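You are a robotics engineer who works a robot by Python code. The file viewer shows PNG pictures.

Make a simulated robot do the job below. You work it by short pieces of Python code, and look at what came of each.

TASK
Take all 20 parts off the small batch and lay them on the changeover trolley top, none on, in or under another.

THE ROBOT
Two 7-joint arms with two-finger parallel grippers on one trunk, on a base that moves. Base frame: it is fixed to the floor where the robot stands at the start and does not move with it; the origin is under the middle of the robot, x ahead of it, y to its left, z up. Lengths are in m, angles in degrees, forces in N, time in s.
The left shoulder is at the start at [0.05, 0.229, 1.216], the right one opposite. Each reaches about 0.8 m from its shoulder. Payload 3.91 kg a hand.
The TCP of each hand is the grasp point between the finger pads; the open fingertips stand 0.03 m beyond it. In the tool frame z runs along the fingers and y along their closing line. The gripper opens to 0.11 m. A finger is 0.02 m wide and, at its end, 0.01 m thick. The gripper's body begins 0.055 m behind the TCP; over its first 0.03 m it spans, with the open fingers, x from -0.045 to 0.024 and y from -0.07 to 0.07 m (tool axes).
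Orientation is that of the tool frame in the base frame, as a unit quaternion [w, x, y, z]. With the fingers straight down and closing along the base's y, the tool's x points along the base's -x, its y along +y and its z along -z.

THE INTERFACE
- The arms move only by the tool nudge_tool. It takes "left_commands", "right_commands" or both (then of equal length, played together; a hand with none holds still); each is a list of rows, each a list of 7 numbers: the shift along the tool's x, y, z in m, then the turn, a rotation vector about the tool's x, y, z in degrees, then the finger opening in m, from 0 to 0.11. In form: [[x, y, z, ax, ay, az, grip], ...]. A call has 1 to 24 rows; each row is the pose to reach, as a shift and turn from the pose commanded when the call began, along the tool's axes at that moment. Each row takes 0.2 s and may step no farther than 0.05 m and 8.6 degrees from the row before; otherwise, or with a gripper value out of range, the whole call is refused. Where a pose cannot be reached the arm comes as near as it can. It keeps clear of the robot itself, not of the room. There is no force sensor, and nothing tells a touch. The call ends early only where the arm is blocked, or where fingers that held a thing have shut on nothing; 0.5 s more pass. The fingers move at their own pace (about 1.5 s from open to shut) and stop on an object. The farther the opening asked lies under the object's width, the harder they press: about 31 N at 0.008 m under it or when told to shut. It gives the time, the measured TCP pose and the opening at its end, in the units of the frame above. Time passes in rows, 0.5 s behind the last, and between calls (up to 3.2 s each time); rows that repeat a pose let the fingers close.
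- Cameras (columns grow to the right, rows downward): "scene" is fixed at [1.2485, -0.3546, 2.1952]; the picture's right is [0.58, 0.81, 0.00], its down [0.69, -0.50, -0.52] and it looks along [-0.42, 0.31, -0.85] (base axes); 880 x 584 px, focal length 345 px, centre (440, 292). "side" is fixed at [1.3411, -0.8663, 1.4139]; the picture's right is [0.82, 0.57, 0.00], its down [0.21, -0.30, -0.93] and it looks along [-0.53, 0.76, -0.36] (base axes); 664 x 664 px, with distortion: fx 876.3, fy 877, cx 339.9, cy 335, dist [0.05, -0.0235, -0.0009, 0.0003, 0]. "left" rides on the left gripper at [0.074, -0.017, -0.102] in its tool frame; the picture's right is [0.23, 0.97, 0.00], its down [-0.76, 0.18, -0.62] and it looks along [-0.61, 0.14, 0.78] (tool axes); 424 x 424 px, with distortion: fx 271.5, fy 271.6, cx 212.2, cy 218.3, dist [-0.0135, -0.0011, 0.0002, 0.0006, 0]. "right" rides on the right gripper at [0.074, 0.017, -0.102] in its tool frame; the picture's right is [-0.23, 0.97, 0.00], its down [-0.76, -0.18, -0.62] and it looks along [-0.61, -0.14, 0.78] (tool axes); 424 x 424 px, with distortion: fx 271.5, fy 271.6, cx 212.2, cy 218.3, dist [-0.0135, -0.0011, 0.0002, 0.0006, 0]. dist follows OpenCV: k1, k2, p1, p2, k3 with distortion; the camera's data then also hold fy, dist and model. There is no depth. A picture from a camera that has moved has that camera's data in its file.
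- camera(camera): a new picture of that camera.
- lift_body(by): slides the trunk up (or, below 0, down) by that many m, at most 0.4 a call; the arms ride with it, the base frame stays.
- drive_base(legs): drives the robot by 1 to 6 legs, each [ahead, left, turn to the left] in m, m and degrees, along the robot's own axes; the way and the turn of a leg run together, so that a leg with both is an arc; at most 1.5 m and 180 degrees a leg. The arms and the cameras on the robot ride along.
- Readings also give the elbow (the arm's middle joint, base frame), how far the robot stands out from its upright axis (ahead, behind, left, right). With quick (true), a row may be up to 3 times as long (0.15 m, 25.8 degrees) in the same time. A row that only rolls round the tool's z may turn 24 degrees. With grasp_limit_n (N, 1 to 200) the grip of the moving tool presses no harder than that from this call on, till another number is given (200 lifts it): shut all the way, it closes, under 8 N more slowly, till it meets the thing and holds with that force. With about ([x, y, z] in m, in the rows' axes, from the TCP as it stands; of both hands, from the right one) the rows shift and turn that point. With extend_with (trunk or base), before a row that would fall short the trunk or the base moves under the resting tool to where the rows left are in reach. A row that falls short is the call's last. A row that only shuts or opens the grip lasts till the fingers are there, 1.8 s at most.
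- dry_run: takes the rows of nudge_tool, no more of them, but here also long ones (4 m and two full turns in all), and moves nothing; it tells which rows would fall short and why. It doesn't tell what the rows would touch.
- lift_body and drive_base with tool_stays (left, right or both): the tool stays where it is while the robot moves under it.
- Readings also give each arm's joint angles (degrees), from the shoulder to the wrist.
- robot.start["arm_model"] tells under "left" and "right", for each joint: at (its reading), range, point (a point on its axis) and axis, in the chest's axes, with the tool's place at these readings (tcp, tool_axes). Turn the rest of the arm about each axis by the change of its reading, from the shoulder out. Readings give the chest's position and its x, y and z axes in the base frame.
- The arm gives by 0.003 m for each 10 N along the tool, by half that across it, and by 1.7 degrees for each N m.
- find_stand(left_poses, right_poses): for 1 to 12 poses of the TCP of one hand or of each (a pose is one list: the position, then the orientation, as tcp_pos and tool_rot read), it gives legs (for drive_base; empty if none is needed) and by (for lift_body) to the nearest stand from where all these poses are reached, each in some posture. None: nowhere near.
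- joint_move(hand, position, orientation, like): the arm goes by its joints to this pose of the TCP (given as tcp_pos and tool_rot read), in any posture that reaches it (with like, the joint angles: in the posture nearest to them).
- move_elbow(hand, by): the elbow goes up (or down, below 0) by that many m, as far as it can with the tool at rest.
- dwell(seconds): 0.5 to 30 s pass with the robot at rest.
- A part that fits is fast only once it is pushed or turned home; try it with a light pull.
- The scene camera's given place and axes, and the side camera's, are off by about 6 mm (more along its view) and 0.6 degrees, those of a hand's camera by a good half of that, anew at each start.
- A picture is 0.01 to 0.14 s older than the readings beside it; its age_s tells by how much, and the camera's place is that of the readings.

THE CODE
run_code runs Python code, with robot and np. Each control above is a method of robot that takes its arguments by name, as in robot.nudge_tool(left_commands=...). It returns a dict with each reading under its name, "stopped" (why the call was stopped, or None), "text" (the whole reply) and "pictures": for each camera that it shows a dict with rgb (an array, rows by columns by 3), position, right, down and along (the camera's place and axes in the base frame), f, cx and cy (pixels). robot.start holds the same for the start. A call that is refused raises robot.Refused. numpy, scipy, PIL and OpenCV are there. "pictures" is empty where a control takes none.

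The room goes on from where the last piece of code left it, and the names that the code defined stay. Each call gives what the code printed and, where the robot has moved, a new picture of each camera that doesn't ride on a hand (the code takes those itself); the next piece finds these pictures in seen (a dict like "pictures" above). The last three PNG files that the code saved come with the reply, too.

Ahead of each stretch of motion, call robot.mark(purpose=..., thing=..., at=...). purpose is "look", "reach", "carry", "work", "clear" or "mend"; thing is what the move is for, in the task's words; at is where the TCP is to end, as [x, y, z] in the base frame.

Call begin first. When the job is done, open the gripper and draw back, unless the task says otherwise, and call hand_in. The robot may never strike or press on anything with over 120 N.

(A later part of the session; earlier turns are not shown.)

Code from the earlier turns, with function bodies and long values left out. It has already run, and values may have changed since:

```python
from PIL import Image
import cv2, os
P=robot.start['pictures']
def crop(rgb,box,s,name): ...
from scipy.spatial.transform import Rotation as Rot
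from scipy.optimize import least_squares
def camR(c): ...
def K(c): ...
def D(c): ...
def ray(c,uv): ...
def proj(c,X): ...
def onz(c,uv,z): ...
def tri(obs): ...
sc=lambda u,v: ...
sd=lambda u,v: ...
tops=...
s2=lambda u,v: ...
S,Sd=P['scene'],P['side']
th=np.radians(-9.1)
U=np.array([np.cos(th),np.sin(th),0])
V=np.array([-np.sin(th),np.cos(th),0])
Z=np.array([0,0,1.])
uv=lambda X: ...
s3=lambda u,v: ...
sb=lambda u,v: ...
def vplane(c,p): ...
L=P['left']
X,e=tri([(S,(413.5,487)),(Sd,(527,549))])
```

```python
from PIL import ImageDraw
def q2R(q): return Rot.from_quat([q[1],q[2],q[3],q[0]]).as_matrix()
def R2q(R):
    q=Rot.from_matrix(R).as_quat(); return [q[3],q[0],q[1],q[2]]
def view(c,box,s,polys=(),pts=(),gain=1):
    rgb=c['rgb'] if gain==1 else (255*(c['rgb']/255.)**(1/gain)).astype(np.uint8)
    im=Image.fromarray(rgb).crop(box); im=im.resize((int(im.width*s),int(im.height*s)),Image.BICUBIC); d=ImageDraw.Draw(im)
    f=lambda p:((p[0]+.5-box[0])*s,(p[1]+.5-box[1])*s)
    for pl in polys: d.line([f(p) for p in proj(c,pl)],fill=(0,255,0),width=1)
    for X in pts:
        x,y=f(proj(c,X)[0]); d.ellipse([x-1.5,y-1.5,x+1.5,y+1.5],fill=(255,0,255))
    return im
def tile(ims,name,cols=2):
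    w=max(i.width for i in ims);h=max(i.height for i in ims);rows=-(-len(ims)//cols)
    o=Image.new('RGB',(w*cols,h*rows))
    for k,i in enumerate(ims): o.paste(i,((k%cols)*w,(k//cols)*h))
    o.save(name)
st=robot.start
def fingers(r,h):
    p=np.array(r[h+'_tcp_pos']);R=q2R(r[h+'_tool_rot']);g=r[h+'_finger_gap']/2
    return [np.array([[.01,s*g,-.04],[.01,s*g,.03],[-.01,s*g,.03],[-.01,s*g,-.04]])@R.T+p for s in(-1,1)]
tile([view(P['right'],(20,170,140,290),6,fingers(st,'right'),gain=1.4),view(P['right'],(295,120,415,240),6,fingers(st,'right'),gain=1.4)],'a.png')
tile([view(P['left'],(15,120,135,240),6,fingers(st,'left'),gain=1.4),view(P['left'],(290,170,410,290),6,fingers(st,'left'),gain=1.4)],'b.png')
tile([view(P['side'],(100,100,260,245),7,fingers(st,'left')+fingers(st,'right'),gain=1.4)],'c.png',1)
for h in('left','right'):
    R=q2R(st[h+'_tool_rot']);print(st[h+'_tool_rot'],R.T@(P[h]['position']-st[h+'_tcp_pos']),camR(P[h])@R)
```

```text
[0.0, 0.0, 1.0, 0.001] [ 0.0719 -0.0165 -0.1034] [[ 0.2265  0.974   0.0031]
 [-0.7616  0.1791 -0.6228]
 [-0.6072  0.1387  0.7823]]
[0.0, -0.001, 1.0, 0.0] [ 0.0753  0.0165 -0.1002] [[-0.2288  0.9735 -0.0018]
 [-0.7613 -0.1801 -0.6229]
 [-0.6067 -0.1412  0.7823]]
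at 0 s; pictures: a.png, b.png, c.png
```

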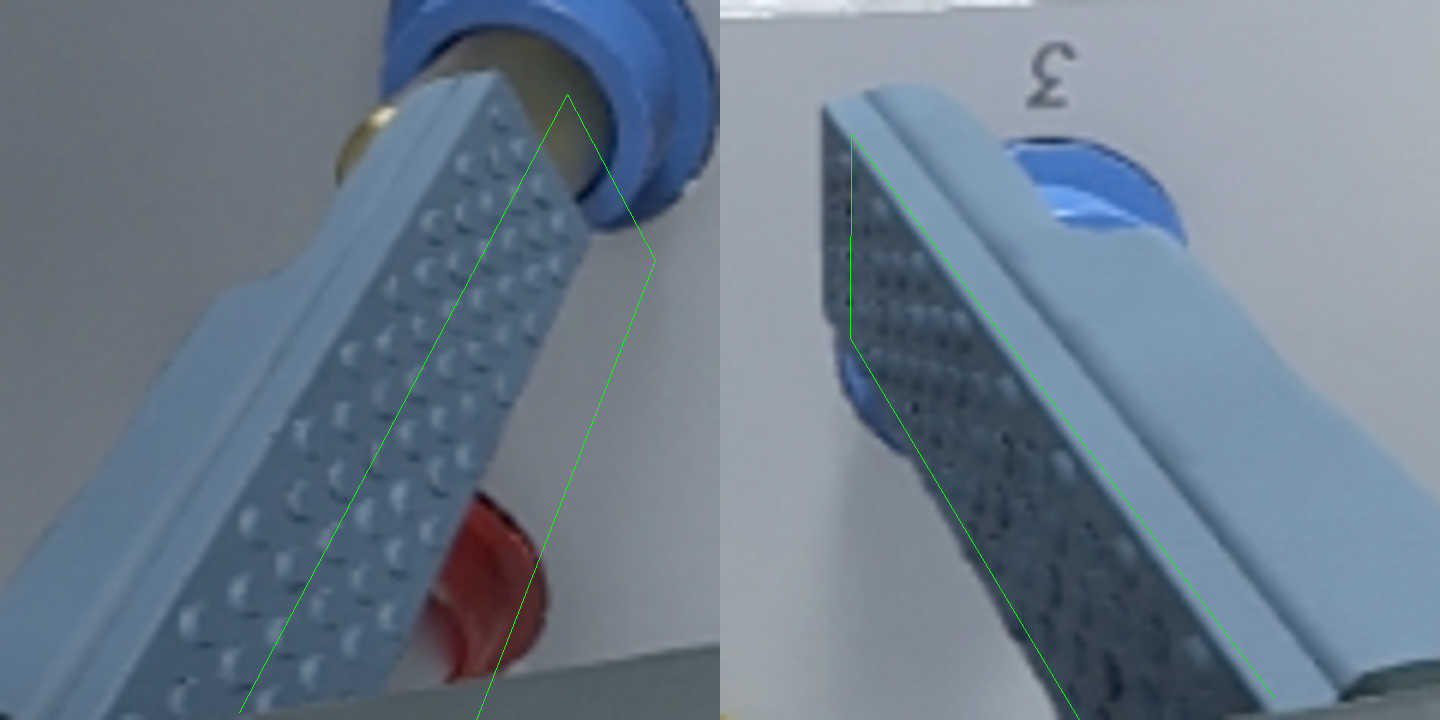

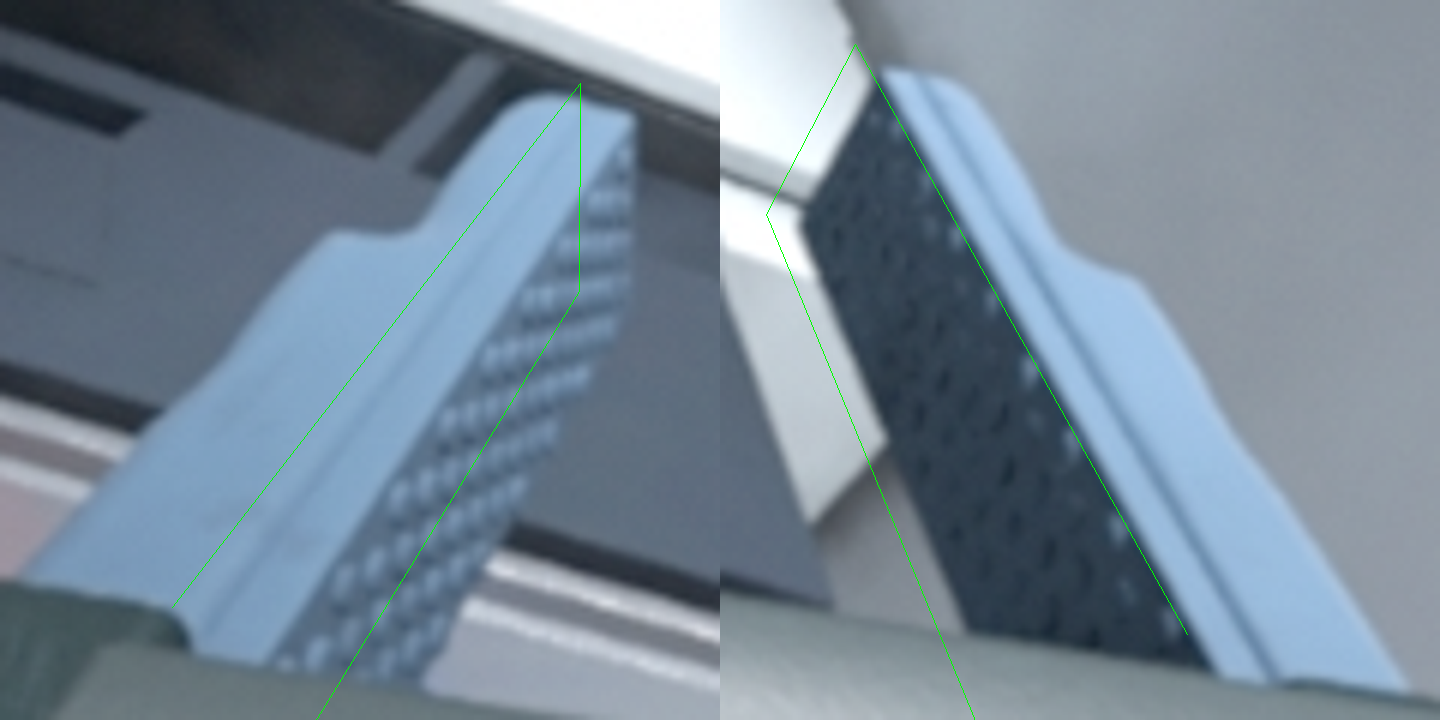

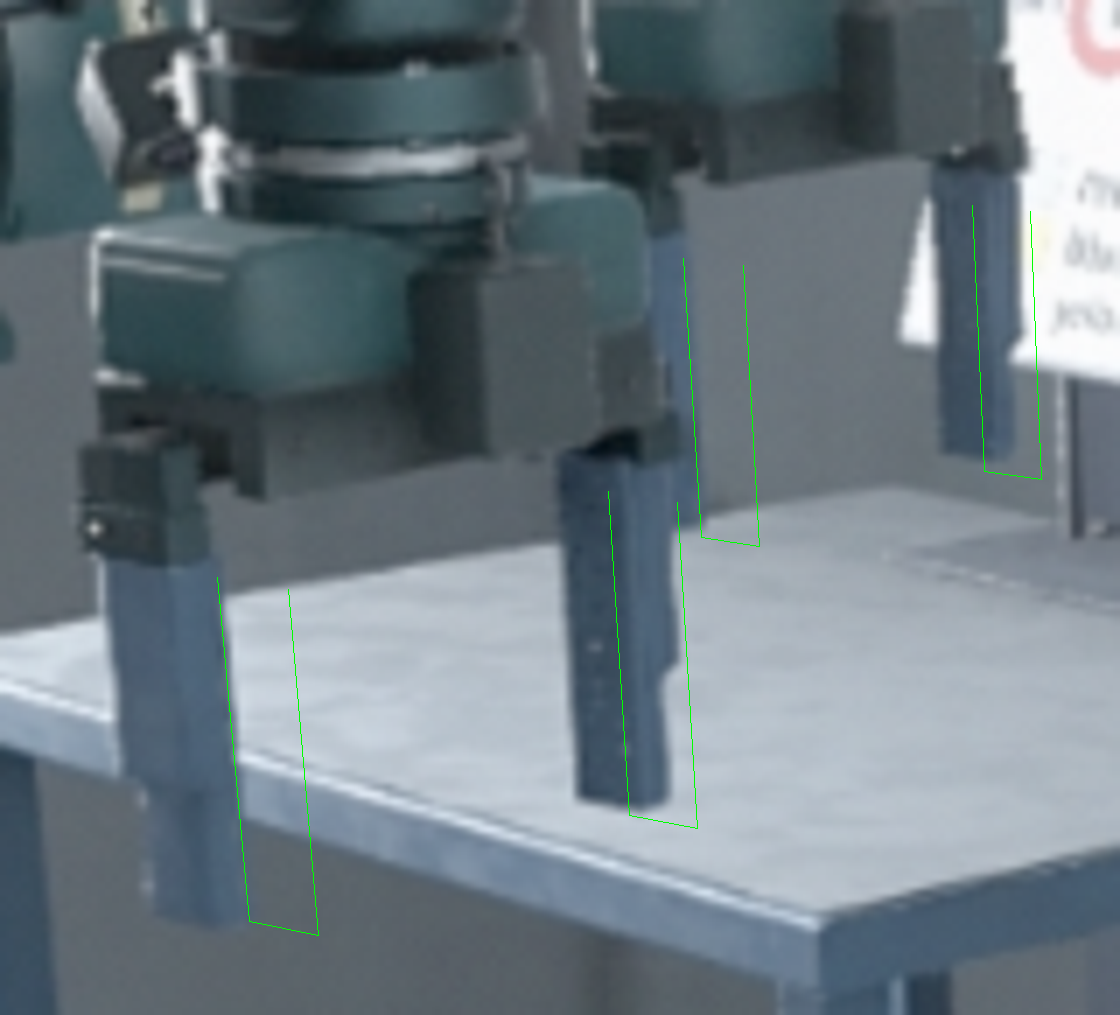

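```python
px=lambda b,s,p:np.array([b[0]+p[0]/s-.5,b[1]+p[1]/s-.5])
fo={'right':{-1:((20,170),[(498,68),(592,232),(105,715),(415,625)]),1:((295,120),[(102,107),(102,305),(548,705),(338,715)])},
    'left':{-1:((15,120),[(637,113),(633,305),(268,660),(425,680)]),1:((290,170),[(162,67),(80,220),(492,668),(245,628)])}}
def corr(c,d):
    R=camR(c); o=dict(c); o['position']=np.array(c['position'])+R.T@d[:3]
    R2=Rot.from_rotvec(d[3:6]).as_matrix()@R; o['right'],o['down'],o['along']=R2; return o
def dline(p,a,b):
    t=(b-a)/np.linalg.norm(b-a); return t[0]*(p-a)[1]-t[1]*(p-a)[0]
def fres(h,d,w,tip,g):
    c=corr(P[h],d);p=np.array(st[h+'_tcp_pos']);R=q2R(st[h+'_tool_rot']);r=[]
    for s,(b,pp) in fo[h].items():
        q=proj(c,np.array([[w,s*g,tip],[-w,s*g,tip],[w,s*g,-.04],[-w,s*g,-.04]])@R.T+p);o=[px(b,6,x) for x in pp]
        r+=list(q[0]-o[0])+list((q[1]-o[1])*[1,.5])+[dline(o[2],q[0],q[2]),dline(o[3],q[1],q[3])]
    return np.array(r)/.4
def f(x):
    return np.r_[fres('left',x[:6],*x[12:]),fres('right',x[6:12],*x[12:]),x[:3]/.003,x[3:6]/.005,x[6:9]/.003,x[9:12]/.005,(x[12:]-[.01,.03,.055])/[.0005,.0005,.0002]]
o=least_squares(f,np.r_[np.zeros(12),.01,.03,.055],x_scale=.001);print(o.x,o.fun.round(1))
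CD={'left':o.x[:6],'right':o.x[6:12]};FP=o.x[12:]
for h in CD:
    c=corr(P[h],CD[h]);R=q2R(st[h+'_tool_rot']);print(R.T@(c['position']-st[h+'_tcp_pos']))
cr=corr(P['right'],CD['right'])
tile([view(cr,(65,135,265,290),7,gain=1.2)],'a.png',1)
tile([view(cr,(240,120,400,270),7,gain=1.2)],'b.png',1)
tile([view(S,(370,190,430,255),14,fingers(st,'right'),gain=1.8),view(S,(405,130,465,195),14,fingers(st,'left'),gain=1.8)],'c.png',2)
```

```text
[-0.0028 -0.0023 -0.0036  0.0076  0.0058  0.0028  0.004   0.0019  0.0052 -0.0014 -0.0037  0.006   0.0095  0.03    0.055 ] [ 0.2  0.3  0.2 -0.1 -0.3  0.1  0.1  0.2 -1.3  0.8  0.9 -0.1  0.7  0.1 -0.6  0.5  0.4 -0.5 -0.2 -0.9 -0.   1.  -0.6  1.  -0.9 -0.8 -1.2  1.5  1.2
  0.6  1.3  0.6  1.7 -0.3 -0.7  1.2 -0.9 -0.1  0.1]
[ 0.0752 -0.0202 -0.1048]
[ 0.0697  0.0193 -0.0973]
at 0 s; pictures: a.png, b.png, c.png
```

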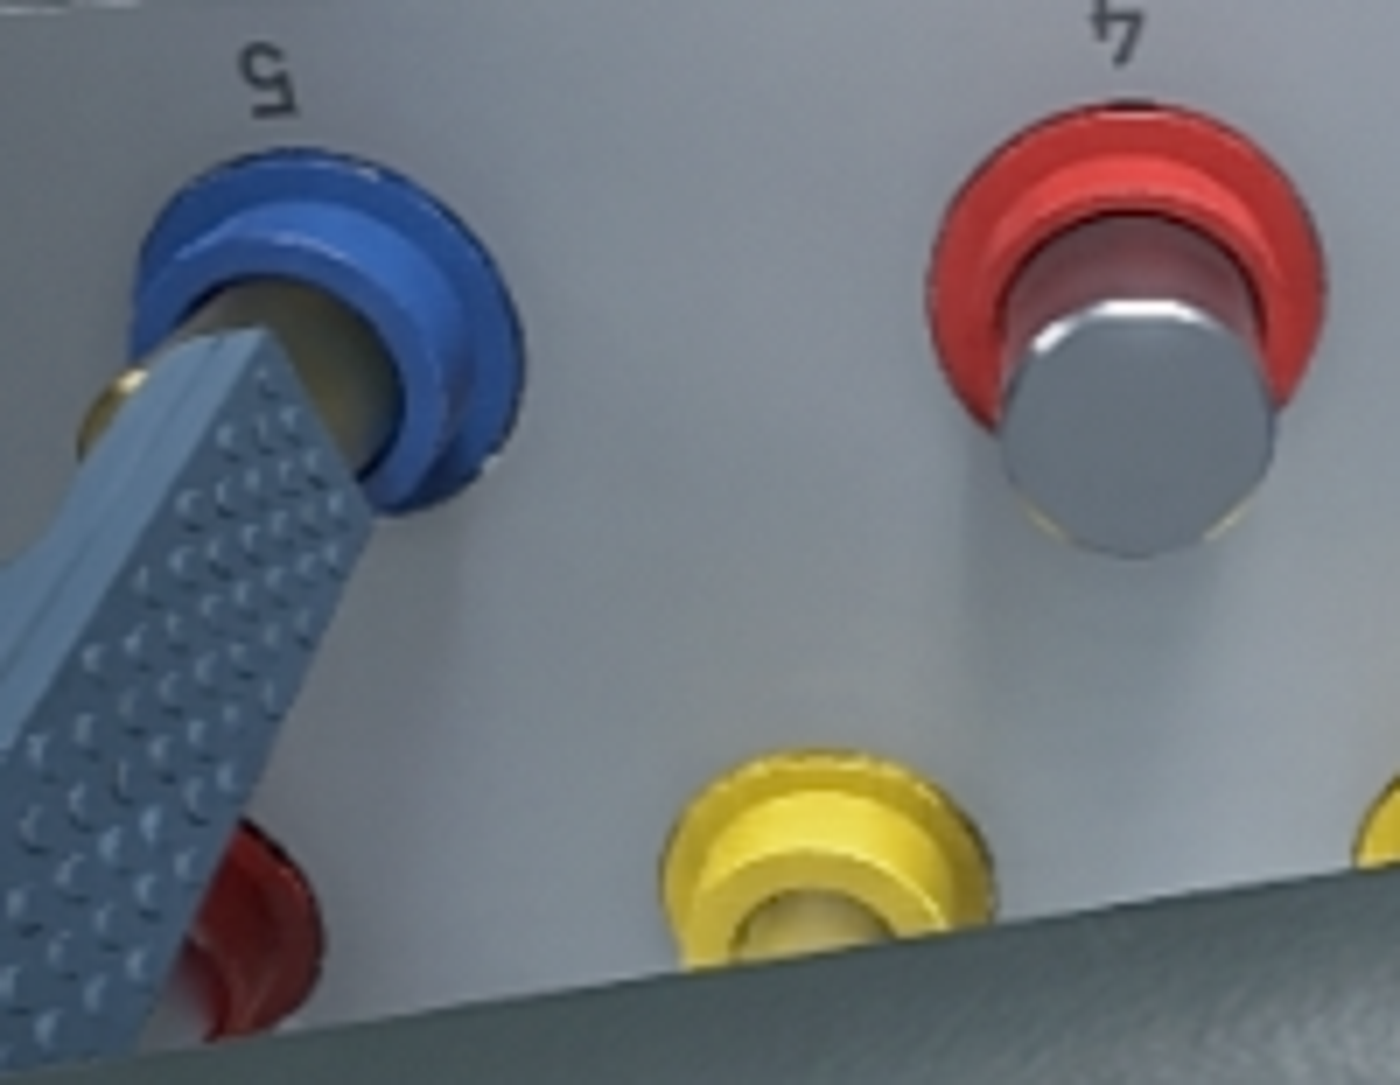

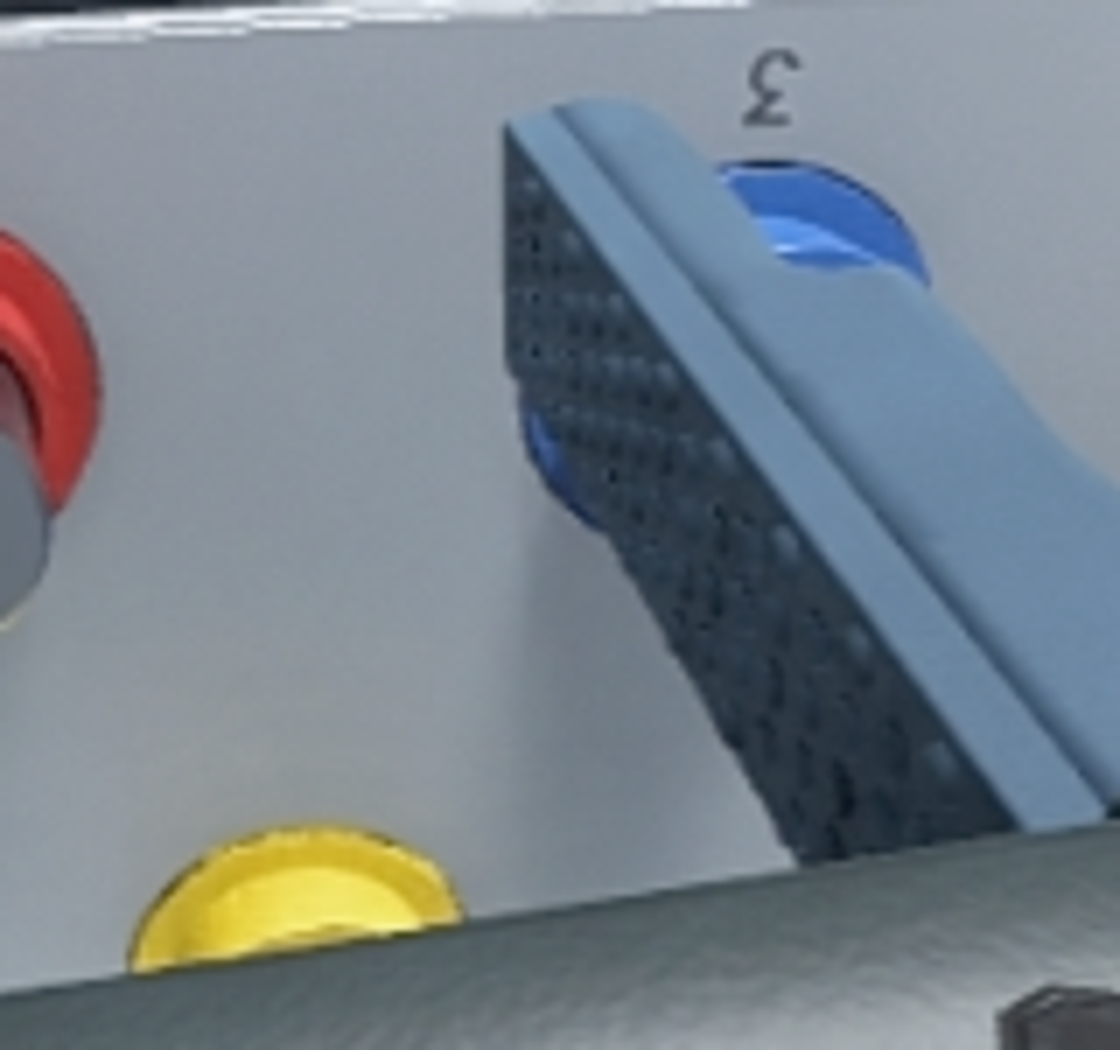

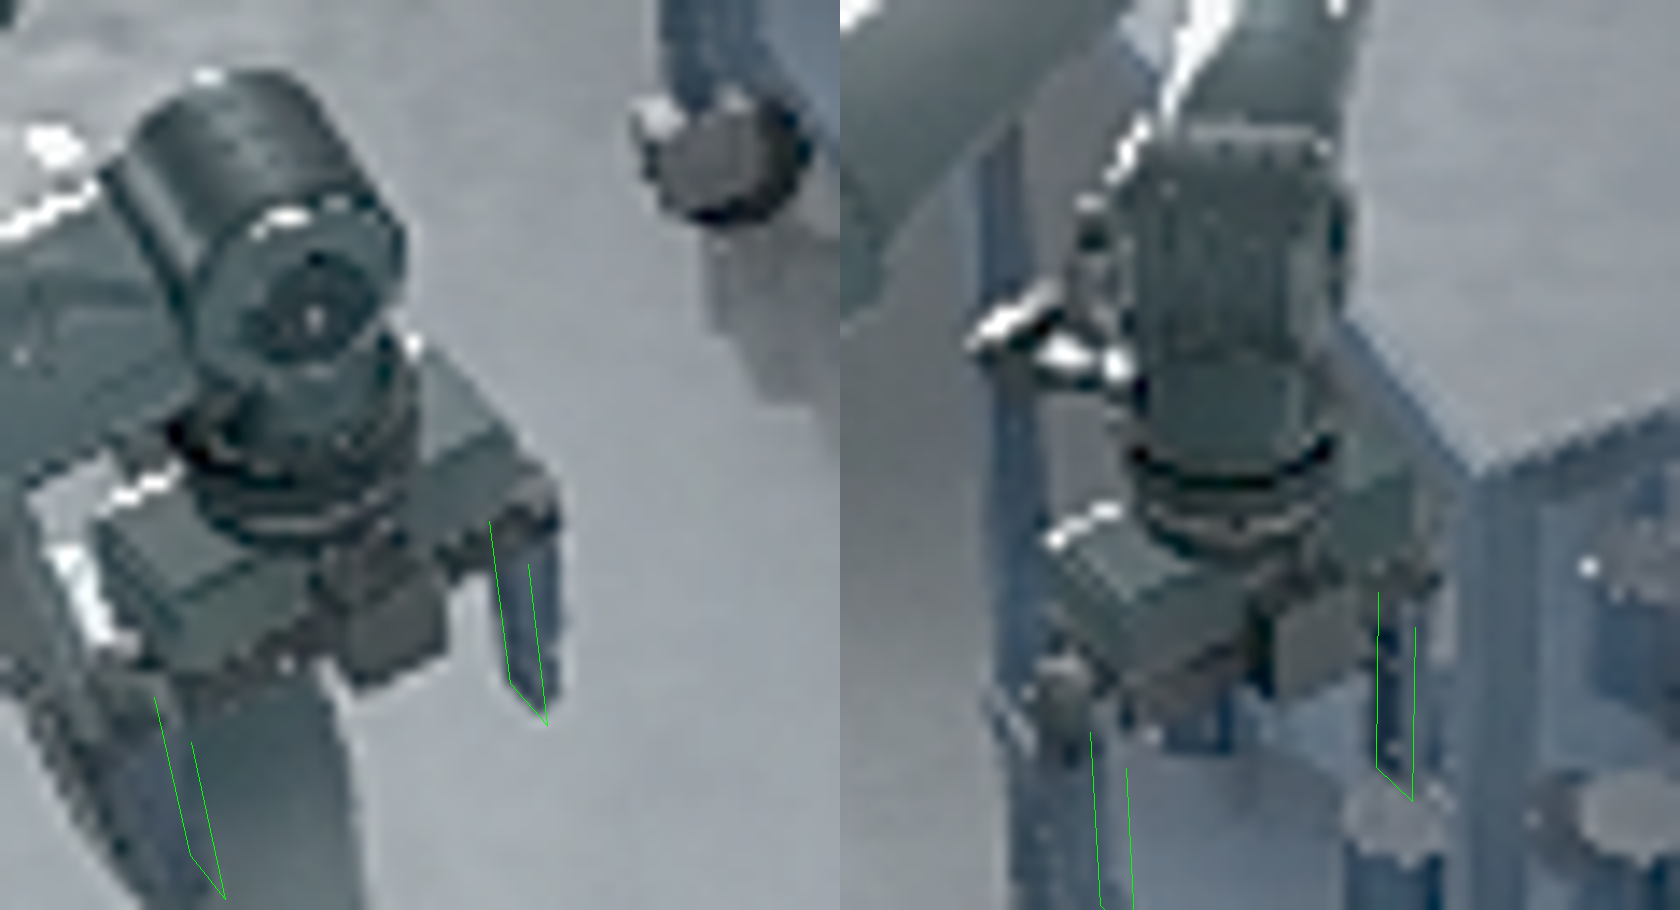

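```python
GR={'11':(0,2),'12':(0,1),'13':(0,0),'14':(0,-1),'15':(0,-2),'21':(1,1.5),'22':(1,.5),'23':(1,-.5),'24':(1,-1.5),'25':(1,-2.5)}
COL={'11':'red','12':'yellow','13':'blue','14':'red','15':'blue','21':'blue','22':'red','23':'yellow','24':'yellow','25':'red'}
DIA={'red':.042,'blue':.036,'yellow':.030}; MAT={'red':'steel','blue':'brass','yellow':'aluminium'}
# T: ox oy oz yaw tilt pitch row rf rc hc hb off
T0=np.array([.53,.16,.925,th,np.radians(10.5),.146,.126,.035,.027,.02,.062,0.])
def axes(T):
    R=Rot.from_euler('ZY',[T[3],-T[4]]).as_matrix(); return R[:,0],R[:,1],R[:,2]
def pocket(T,k):
    a,b,n=axes(T); return T[:3]+a*GR[k][0]*T[6]+b*GR[k][1]*T[5]
def circ(T,k,ty):
    a,b,n=axes(T);p=pocket(T,k)
    return {'f':(p,T[7]),'cb':(p,T[8]),'ct':(p+n*T[9],T[8]),'b':(p+n*T[10]+a*T[11],DIA[COL[k]]/2)}[ty]
def ring(c,r,a,b,N=72):
    t=np.linspace(0,2*np.pi,N+1); return c+r*(np.outer(np.cos(t),a)+np.outer(np.sin(t),b))
def dpoly(q,pts):
    out=[]
    A=q[:-1];B=q[1:];M=(A+B)/2
    for p in pts:
        i=np.argmin(((M-p)**2).sum(1)); out.append(dline(p,A[i],B[i]))
    return out
EO=[]
def add(cam,pic,b,s,k,ty,pts): EO.append((cam,pic,k,ty,[px(b,s,p) for p in pts]))
R_=P['right'];b=(65,135)
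add('right',R_,b,7,'14','f',[(1125,107),(1010,150),(948,225),(931,300),(950,375),(985,420),(1230,142),(1298,212),(1323,295),(1308,370)])
add('right',R_,b,7,'14','b',[(1135,299),(1001,430),(1274,420),(1135,557),(1035,515),(1245,512),(1040,335),(1232,330)])
add('right',R_,b,7,'14','cb',[(1125,155),(1030,190),(1225,188)])
add('right',R_,b,7,'14','ct',[(1130,191),(1050,215)])
add('right',R_,b,7,'15','f',[(290,152),(190,188),(145,255),(400,187),(480,258),(520,350),(500,450),(440,503)])
add('right',R_,b,7,'15','cb',[(300,200),(390,232),(455,305)])
add('right',R_,b,7,'15','ct',[(260,238),(340,258),(410,320),(441,395),(425,470),(190,258)])
add('right',R_,b,7,'24','f',[(820,752),(720,785),(665,870),(920,780),(985,860),(993,900)])
add('right',R_,b,7,'24','ct',[(810,848),(730,873),(900,875),(945,920)])
add('right',R_,b,7,'25','f',[(260,832),(305,880),(322,940),(295,1005),(240,1033)])
b=(240,120)
add('right',R_,b,7,'23','f',[(310,827),(210,858),(145,925),(400,845),(455,900)])
add('right',R_,b,7,'13','f',[(775,166),(850,186),(910,240),(527,430),(560,495)])
b=(95,315)
add('side',Sd,b,10,'25','f',[(148,922),(200,948),(320,952),(480,927),(640,878),(745,810),(700,772),(190,888)])
add('side',Sd,b,10,'25','ct',[(187,742),(260,775),(400,765),(550,728),(640,665),(610,632)])
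add('side',Sd,b,10,'25','cb',[(222,905),(320,928),(480,905),(600,865),(672,812)])
add('side',Sd,b,10,'25','b',[(168,420),(260,440),(400,418),(528,350),(460,327),(300,348)])
add('side',Sd,b,10,'15','f',[(88,640),(150,658),(622,540)])
b=(320,235)
add('side',Sd,b,9,'22','f',[(346,728),(450,746),(600,730),(700,708),(757,675)])
add('side',Sd,b,9,'22','ct',[(378,605),(470,622),(600,605),(692,562)])
add('side',Sd,b,9,'12','f',[(105,600),(200,614),(330,604)])
add('side',Sd,b,9,'21','f',[(884,530),(970,545),(1100,535)])
add('side',Sd,b,9,'11','f',[(700,441),(830,430)])
add('side',Sd,b,9,'11','ct',[(640,322),(720,333),(850,314),(913,283)])
def tp(h,v): return np.array(st[h+'_tcp_pos'])+q2R(st[h+'_tool_rot'])@v
PO=[('side',tp('right',[.0095,.055,.03]),px((100,100),7,(577,797))),('side',tp('right',[-.0095,.055,.03]),px((100,100),7,(643,810))),('side',tp('right',[-.0095,-.055,.03]),px((100,100),7,(249,922))),
('side',tp('left',[.0095,.055,.03]),px((100,100),7,(940,452))),('side',tp('left',[-.0095,.055,.03]),px((100,100),7,(995,460))),
('scene',tp('right',[-.01,.055,.03]),px((370,190),14,(545,718))),('scene',tp('left',[.01,.055,.03]),px((405,130),14,(535,765)))]
CN=['left','right','scene','side']
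def fit(x0):
    def f(x):
        d={n:x[6*i:6*i+6] for i,n in enumerate(CN)};T=x[24:];a,b,n=axes(T)
        r=[fres('left',d['left'],*FP),fres('right',d['right'],*FP)]
        for h in CN[:2]: r+=[d[h][:3]/.003,d[h][3:]/.005]
        for h in CN[2:]: r+=[d[h][:3]/[.006,.006,.012],d[h][3:]/.01]
        for cam,pic,k,ty,pts in EO:
            c,rr=circ(T,k,ty); r.append(np.array(dpoly(proj(corr(pic,d[cam]),ring(c,rr,a,b)),pts))/.5)
        cs,cd=corr(S,d['scene']),corr(Sd,d['side'])
        for k,(p,q) in tops.items():
            c=circ(T,k,'b')[0]; r+=[(proj(cs,c)[0]-sc(*p))/.5,(proj(cd,c)[0]-sd(*q))/.7]
        for cam,X,p in PO: r.append((proj(corr(P[cam],d[cam]),X)[0]-p)/.6)
        r.append([(T[11]+.001)/.001])
        return np.concatenate(r)
    o=least_squares(f,x0,x_scale=.001,loss='soft_l1'); 
    print('rms',np.sqrt((o.fun**2).mean()),'max',abs(o.fun).max());print(o.x[:24].reshape(4,6));print(o.x[24:],np.degrees(o.x[27:29]));print(np.sqrt(np.diag(np.linalg.inv(o.jac.T@o.jac)))[24:])
    return o.x
XF=fit(np.r_[CD['left'],CD['right'],np.zeros(12),T0]);T=XF[24:];CD={n:XF[6*i:6*i+6] for i,n in enumerate(CN)}
cs,cd=corr(S,CD['scene']),corr(Sd,CD['side'])
for n,a,b in [('near',s2(355,720),s3(662,458)),('left',s2(150,460),s3(76,288)),('plFR',s2(632,608),s3(1148,322)),('signBR',s2(652,532),sb(648,826))]:
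    X,e=tri([(cs,a),(cd,b)]);print(n,X,uv(X),e)
a,b,n=axes(T)
rings=lambda tys=('f','ct','b'),ks=GR:[ring(*circ(T,k,ty),*axes(T)[:2]) for k in ks for ty in tys]
view(cd,(90,230,470,430),4,rings()).save('a.png')
tile([view(cd,(375,315,440,350),12),view(cs,(455,300,485,325),20,gain=1.5),view(cd,(490,570,640,660),5)],'b.png')
```

```text
rms 1.5727688479765771 max 6.177940437077442
[[-0.0028 -0.0024 -0.0036  0.0084  0.0058  0.0027]
 [ 0.0045  0.001   0.0053  0.006  -0.0004  0.0053]
 [-0.0009  0.0051  0.0157 -0.0023  0.0008 -0.0044]
 [-0.0031  0.0135  0.0385 -0.0102 -0.0061 -0.0032]]
[ 0.5377  0.1613  0.9311 -0.1572  0.1861  0.1425  0.1259  0.0343  0.026   0.0189  0.0574 -0.0004] [-9.0055 10.6645]
[0.0012 0.001  0.0015 0.0025 0.0051 0.0008 0.0008 0.0002 0.0003 0.0004 0.0005 0.0004]
near [-0.0786  0.6771  0.8754] [-0.1847  0.6562  0.8754] [0.001, 0.001]
left [-0.6398  0.7646  0.885 ] [-0.7526  0.6538  0.885 ] [0.0021, 0.0021]
plFR [-0.0374  1.0642  0.8845] [-0.2052  1.0449  0.8845] [0.0009, 0.0009]
signBR [-0.0422  1.0828  0.9725] [-0.2129  1.0625  0.9725] [0.0025, 0.0025]
at 0 s; pictures: a.png, b.png
```

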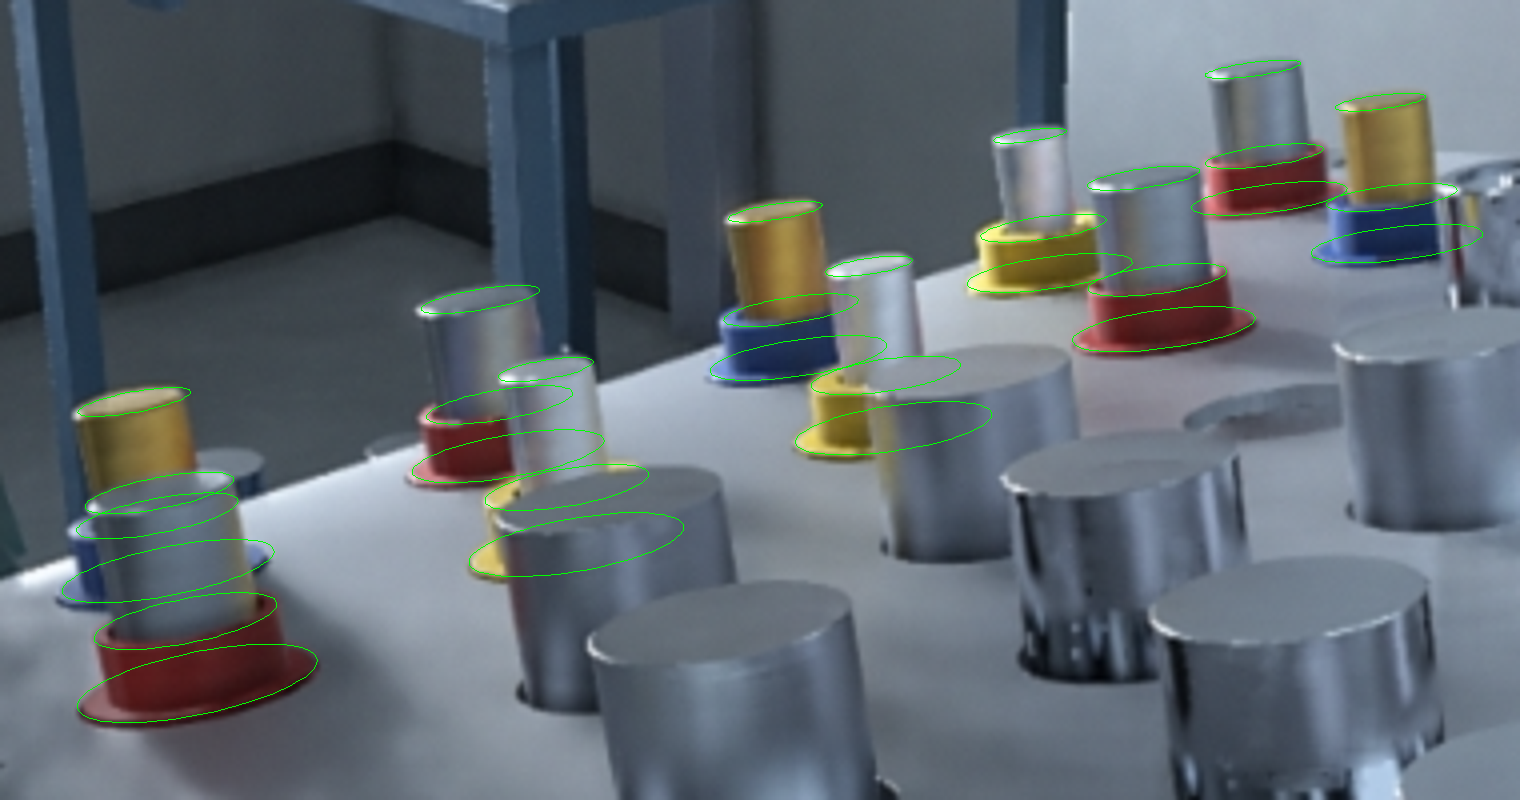

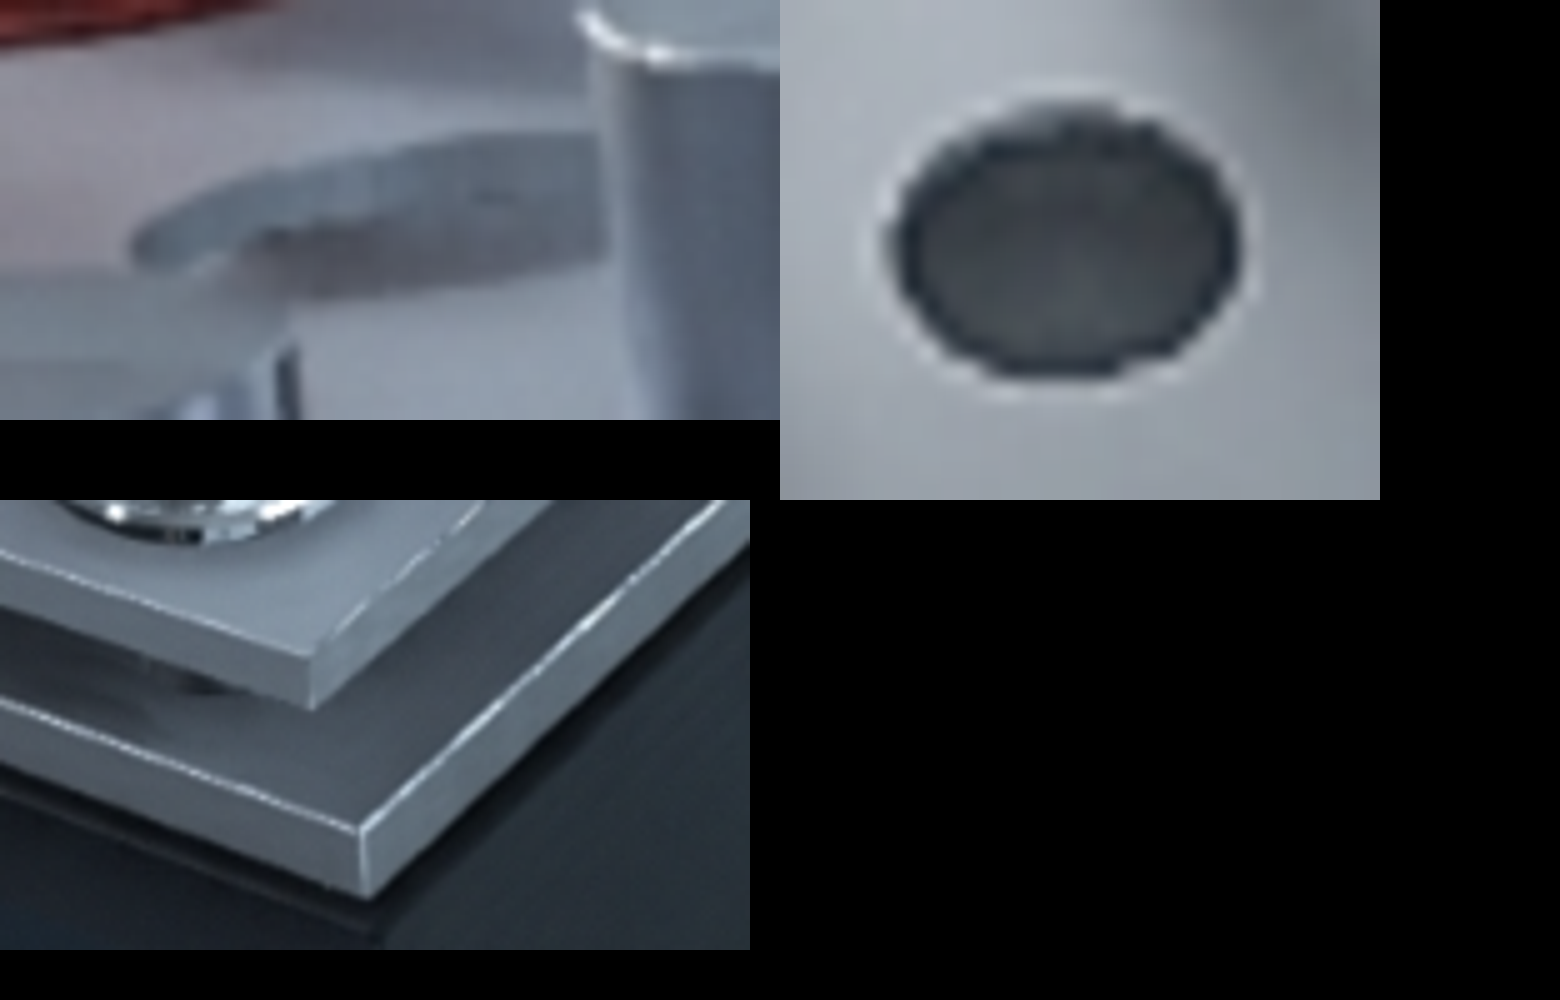

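```python
def pocket(T,k):
    a,b,n=axes(T); return T[:3]+a*GR[k][0]*T[6]+b*(GR[k][1]*T[5]+GR[k][0]*T[12])
XF=fit(np.r_[XF,0.005]);T=XF[24:];CD={n:XF[6*i:6*i+6] for i,n in enumerate(CN)}
cs,cd=corr(S,CD['scene']),corr(Sd,CD['side'])
for n,a,b in [('near',s2(355,720),s3(662,458)),('left',s2(150,460),s3(76,288)),('plFR',s2(632,608),s3(1148,322)),('signBR',s2(652,532),sb(648,826))]:
    X,e=tri([(cs,a),(cd,b)]);print(n,X,uv(X),e)
view(cd,(90,230,470,430),4,rings()).save('a.png')
```

```text
rms 0.7346423310639311 max 3.635147045868966
[[-0.0028 -0.0024 -0.0036  0.0084  0.0058  0.0027]
 [ 0.0044  0.0019  0.0051 -0.0006 -0.0006  0.0059]
 [ 0.0005  0.0007  0.0142  0.0001  0.0003 -0.0047]
 [ 0.0043  0.0019  0.0237 -0.001  -0.0031  0.0004]]
[ 0.5385  0.162   0.9297 -0.1639  0.1872  0.1435  0.125   0.0345  0.0263  0.0194  0.0583 -0.0007  0.0055] [-9.3914 10.7234]
[0.001  0.0008 0.0013 0.0022 0.0034 0.0007 0.0007 0.0002 0.0002 0.0004 0.0005 0.0003 0.0003]
near [-0.0893  0.6874  0.8639] [-0.1969  0.6646  0.8639] [0.0002, 0.0002]
left [-0.6649  0.7802  0.8668] [-0.7799  0.6652  0.8668] [0.0004, 0.0004]
plFR [-0.0487  1.0795  0.8712] [-0.2188  1.0582  0.8712] [0.0, 0.0]
signBR [-0.0534  1.0978  0.9605] [-0.2263  1.0755  0.9605] [0.0015, 0.0015]
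at 0 s; pictures: a.png
```

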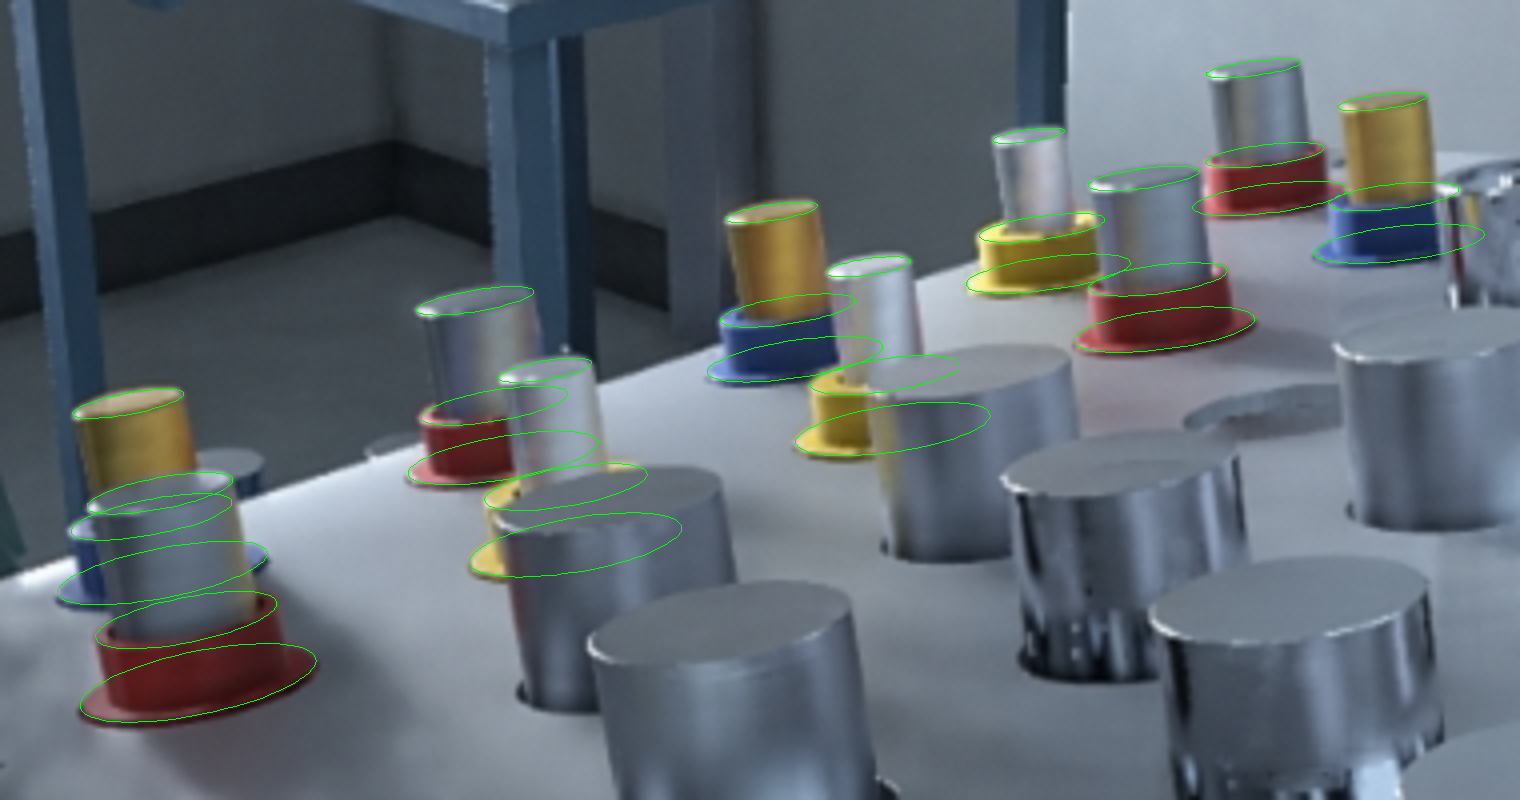

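```python
from scipy.spatial.transform import Slerp
H=('left','right'); last=st
def pose(h,r=None):
    r=r or last; return np.array(r[h+'_tcp_pos']),q2R(r[h+'_tool_rot'])
def Rtray():
    a,b,n=axes(T); return np.c_[-a,b,-n]
def curve(pts,rad=.04):
    pts=[np.array(p,float) for p in pts]; out=[pts[0]]
    for i in range(1,len(pts)-1):
        a,b,c=pts[i-1:i+2];la,lc=np.linalg.norm(a-b),np.linalg.norm(c-b)
        rr=rad[i-1] if hasattr(rad,'__len__') else rad
        if min(la,lc)<1e-6: continue
        p=b+(a-b)/la*min(rr,la*(.9 if i==1 else .5));q=b+(c-b)/lc*min(rr,lc*(.9 if i==len(pts)-2 else .5))
        out+=[(1-t)**2*p+2*t*(1-t)*b+t*t*q for t in np.linspace(0,1,12)]
    out=np.array(out+[pts[-1]]);s=np.r_[0,np.cumsum(np.linalg.norm(np.diff(out,axis=0),axis=1))]
    return out,s
def ease(N):
    t=(np.arange(N)+.5)/N; v=np.minimum(1,np.minimum(t/.25,(1-t)/.35)); return np.cumsum(v)/v.sum()
def plan(spec,vmax=.042,Nmin=4):
    # spec[h]=dict(pts,R,grip,rad,r0,r1): turn only between r0 from the start and r1 before the end
    for N in range(Nmin,25):
        rows={};ok=True
        for h,sp in spec.items():
            p0,R0=pose(h);c,s=curve([p0]+list(sp['pts']),sp.get('rad',.04));rv=Rot.from_matrix(R0.T@sp['R']).as_rotvec(degrees=True)
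            ss=ease(N)*s[-1];X=np.c_[[np.interp(ss,s,c[:,i]) for i in range(3)]].T
            a=sp.get('r0',0);b=max(a+.005,s[-1]-sp.get('r1',0));w=np.clip((ss-a)/(b-a),0,1);w[-1]=1
            r=np.c_[(X-p0)@R0,np.outer(w,rv),np.full(N,sp['grip'])];d=np.diff(np.r_[np.zeros((1,7)),r],axis=0)
            if np.linalg.norm(d[:,:3],axis=1).max()>vmax or np.linalg.norm(d[:,3:6],axis=1).max()>7: ok=False
            rows[h]=r.tolist()
        if ok: return rows
    raise Exception('too long')
def go(rows,**kw):
    global last
    last=robot.nudge_tool(**{h+'_commands':r for h,r in rows.items()},**kw)
    if last['stopped']: print('STOPPED',last['text'])
    return last
def show(tg=None):
    for h in H:
        p,R=pose(h);print(h,p,'uv',uv(p),'gap',last[h+'_finger_gap'],'z',R[:,2],'' if tg is None or h not in tg else 'err %s'%((p-tg[h])*1000).round(1))
    print('t',last['time'],last['robot x, y, heading'],last['stands out'],last['chest position'])
a,b,n=axes(T);pair={'left':'13','right':'25'}
tg={h:pocket(T,pair[h])+n*.118 for h in H}
rows=plan({h:dict(pts=[tg[h]+n*.03,tg[h]],R=Rtray(),grip=.07,rad=.06) for h in H})
print(len(rows['left']),robot.dry_run(left_commands=rows['left'],right_commands=rows['right'])['text'])
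for p in [(355,296),(398,277),(347,290),(405,268)]: print(onz(cs,p,0.02))
Rt=np.c_[-V,-U,-Z]
print(robot.find_stand(left_poses=[list(-.64*U+.96*V+.94*Z)+R2q(Rt)],right_poses=[list(-.35*U+.96*V+.94*Z)+R2q(Rt)]))
```

```text
12 every row is in reach
[-0.1733 -0.0983  0.02  ]
[-0.13   0.246  0.02 ]
[-0.254  -0.1212  0.02  ]
[-0.169   0.3343  0.02  ]
{'stopped': None, 'text': 'legs: None\nby: None', 'legs': None, 'by': None, 'pictures': {}}
at 0 s; pictures: scene, side
```

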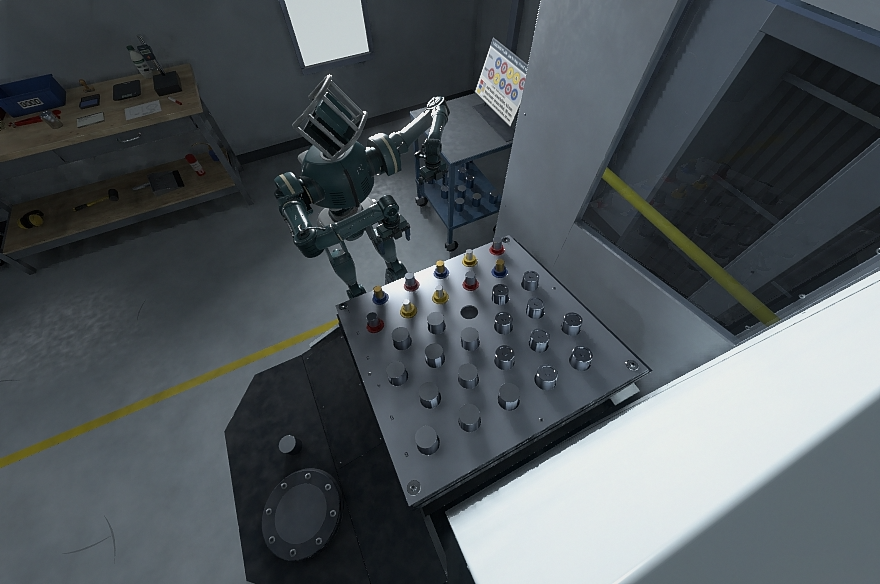

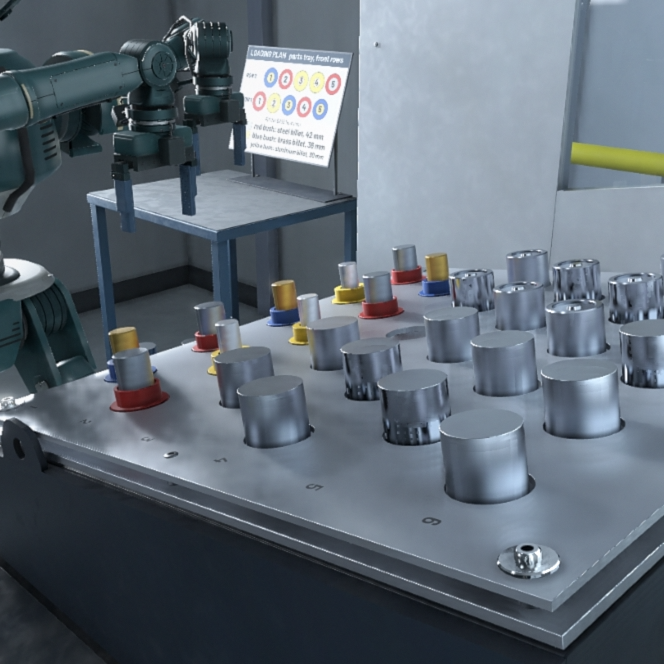

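```python
robot.mark(purpose='reach',thing='brass and steel billets of the small batch',at=(pocket(T,'25')+n*.056).tolist())
go(rows);show(tg);print(last['text']);print(last['pictures'].keys())
def hp():
    return {h:robot.camera(camera=h)['pictures'][h] for h in H}
HP=hp();HP1=HP
for h,nm in zip(H,'ab'): view(corr(HP[h],CD[h]),(0,60,424,320),3.5,rings()).save(nm+'.png')
```

```text
left [0.5168 0.1659 1.0475] uv [0.4841 0.2455 1.0475] gap 0.0701 z [ 0.1816 -0.0288 -0.983 ] err [-0.1  0.4  1.9]
right [ 0.5807 -0.2033  1.0677] uv [ 0.6055 -0.1089  1.0677] gap 0.0701 z [ 0.1853 -0.0309 -0.9822] err [ 0.3 -0.3 -1.2]
t 2.9 [0.0019, 0.0005, -0.2] [0.616, 0.295, 0.458, 0.454] [-0.0004, -0.0003, 1.2152]
time: 2.9
left_tcp_pos: [0.5168, 0.1659, 1.0475]
left_tool_rot: [0.092, 0.081, 0.992, -0.007]
left_finger_gap: 0.0701
left_joint angles: [-62.4, 147.0, 54.8, 96.2, -75.9, 62.3, -133.9]
left_elbow: [0.2955, 0.3855, 1.3311]
right_tcp_pos: [0.5807, -0.2033, 1.0677]
right_tool_rot: [0.094, 0.08, 0.992, -0.008]
right_finger_gap: 0.0701
right_joint angles: [92.5, 34.9, -86.9, 78.4, -97.5, 88.4, -127.3]
right_elbow: [0.3149, -0.3907, 1.2287]
left joints allow a turn about the tool's z of: [40.0, -300.0]
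right joints allow a turn about the tool's z of: [300.0, -40.0]
trunk travel left (down, up): [-0.436, 0.067]
robot x, y, heading: [0.0019, 0.0005, -0.2]
stands out: [0.616, 0.295, 0.458, 0.454]
chest position: [-0.0004, -0.0003, 1.2152]
chest axes: [[1.0, 0.0, 0.0001], [0.0, 1.0, -0.0001], [-0.0001, 0.0001, 1.0]]
dict_keys([])
at 3 s; pictures: scene, side, a.png, b.png
```

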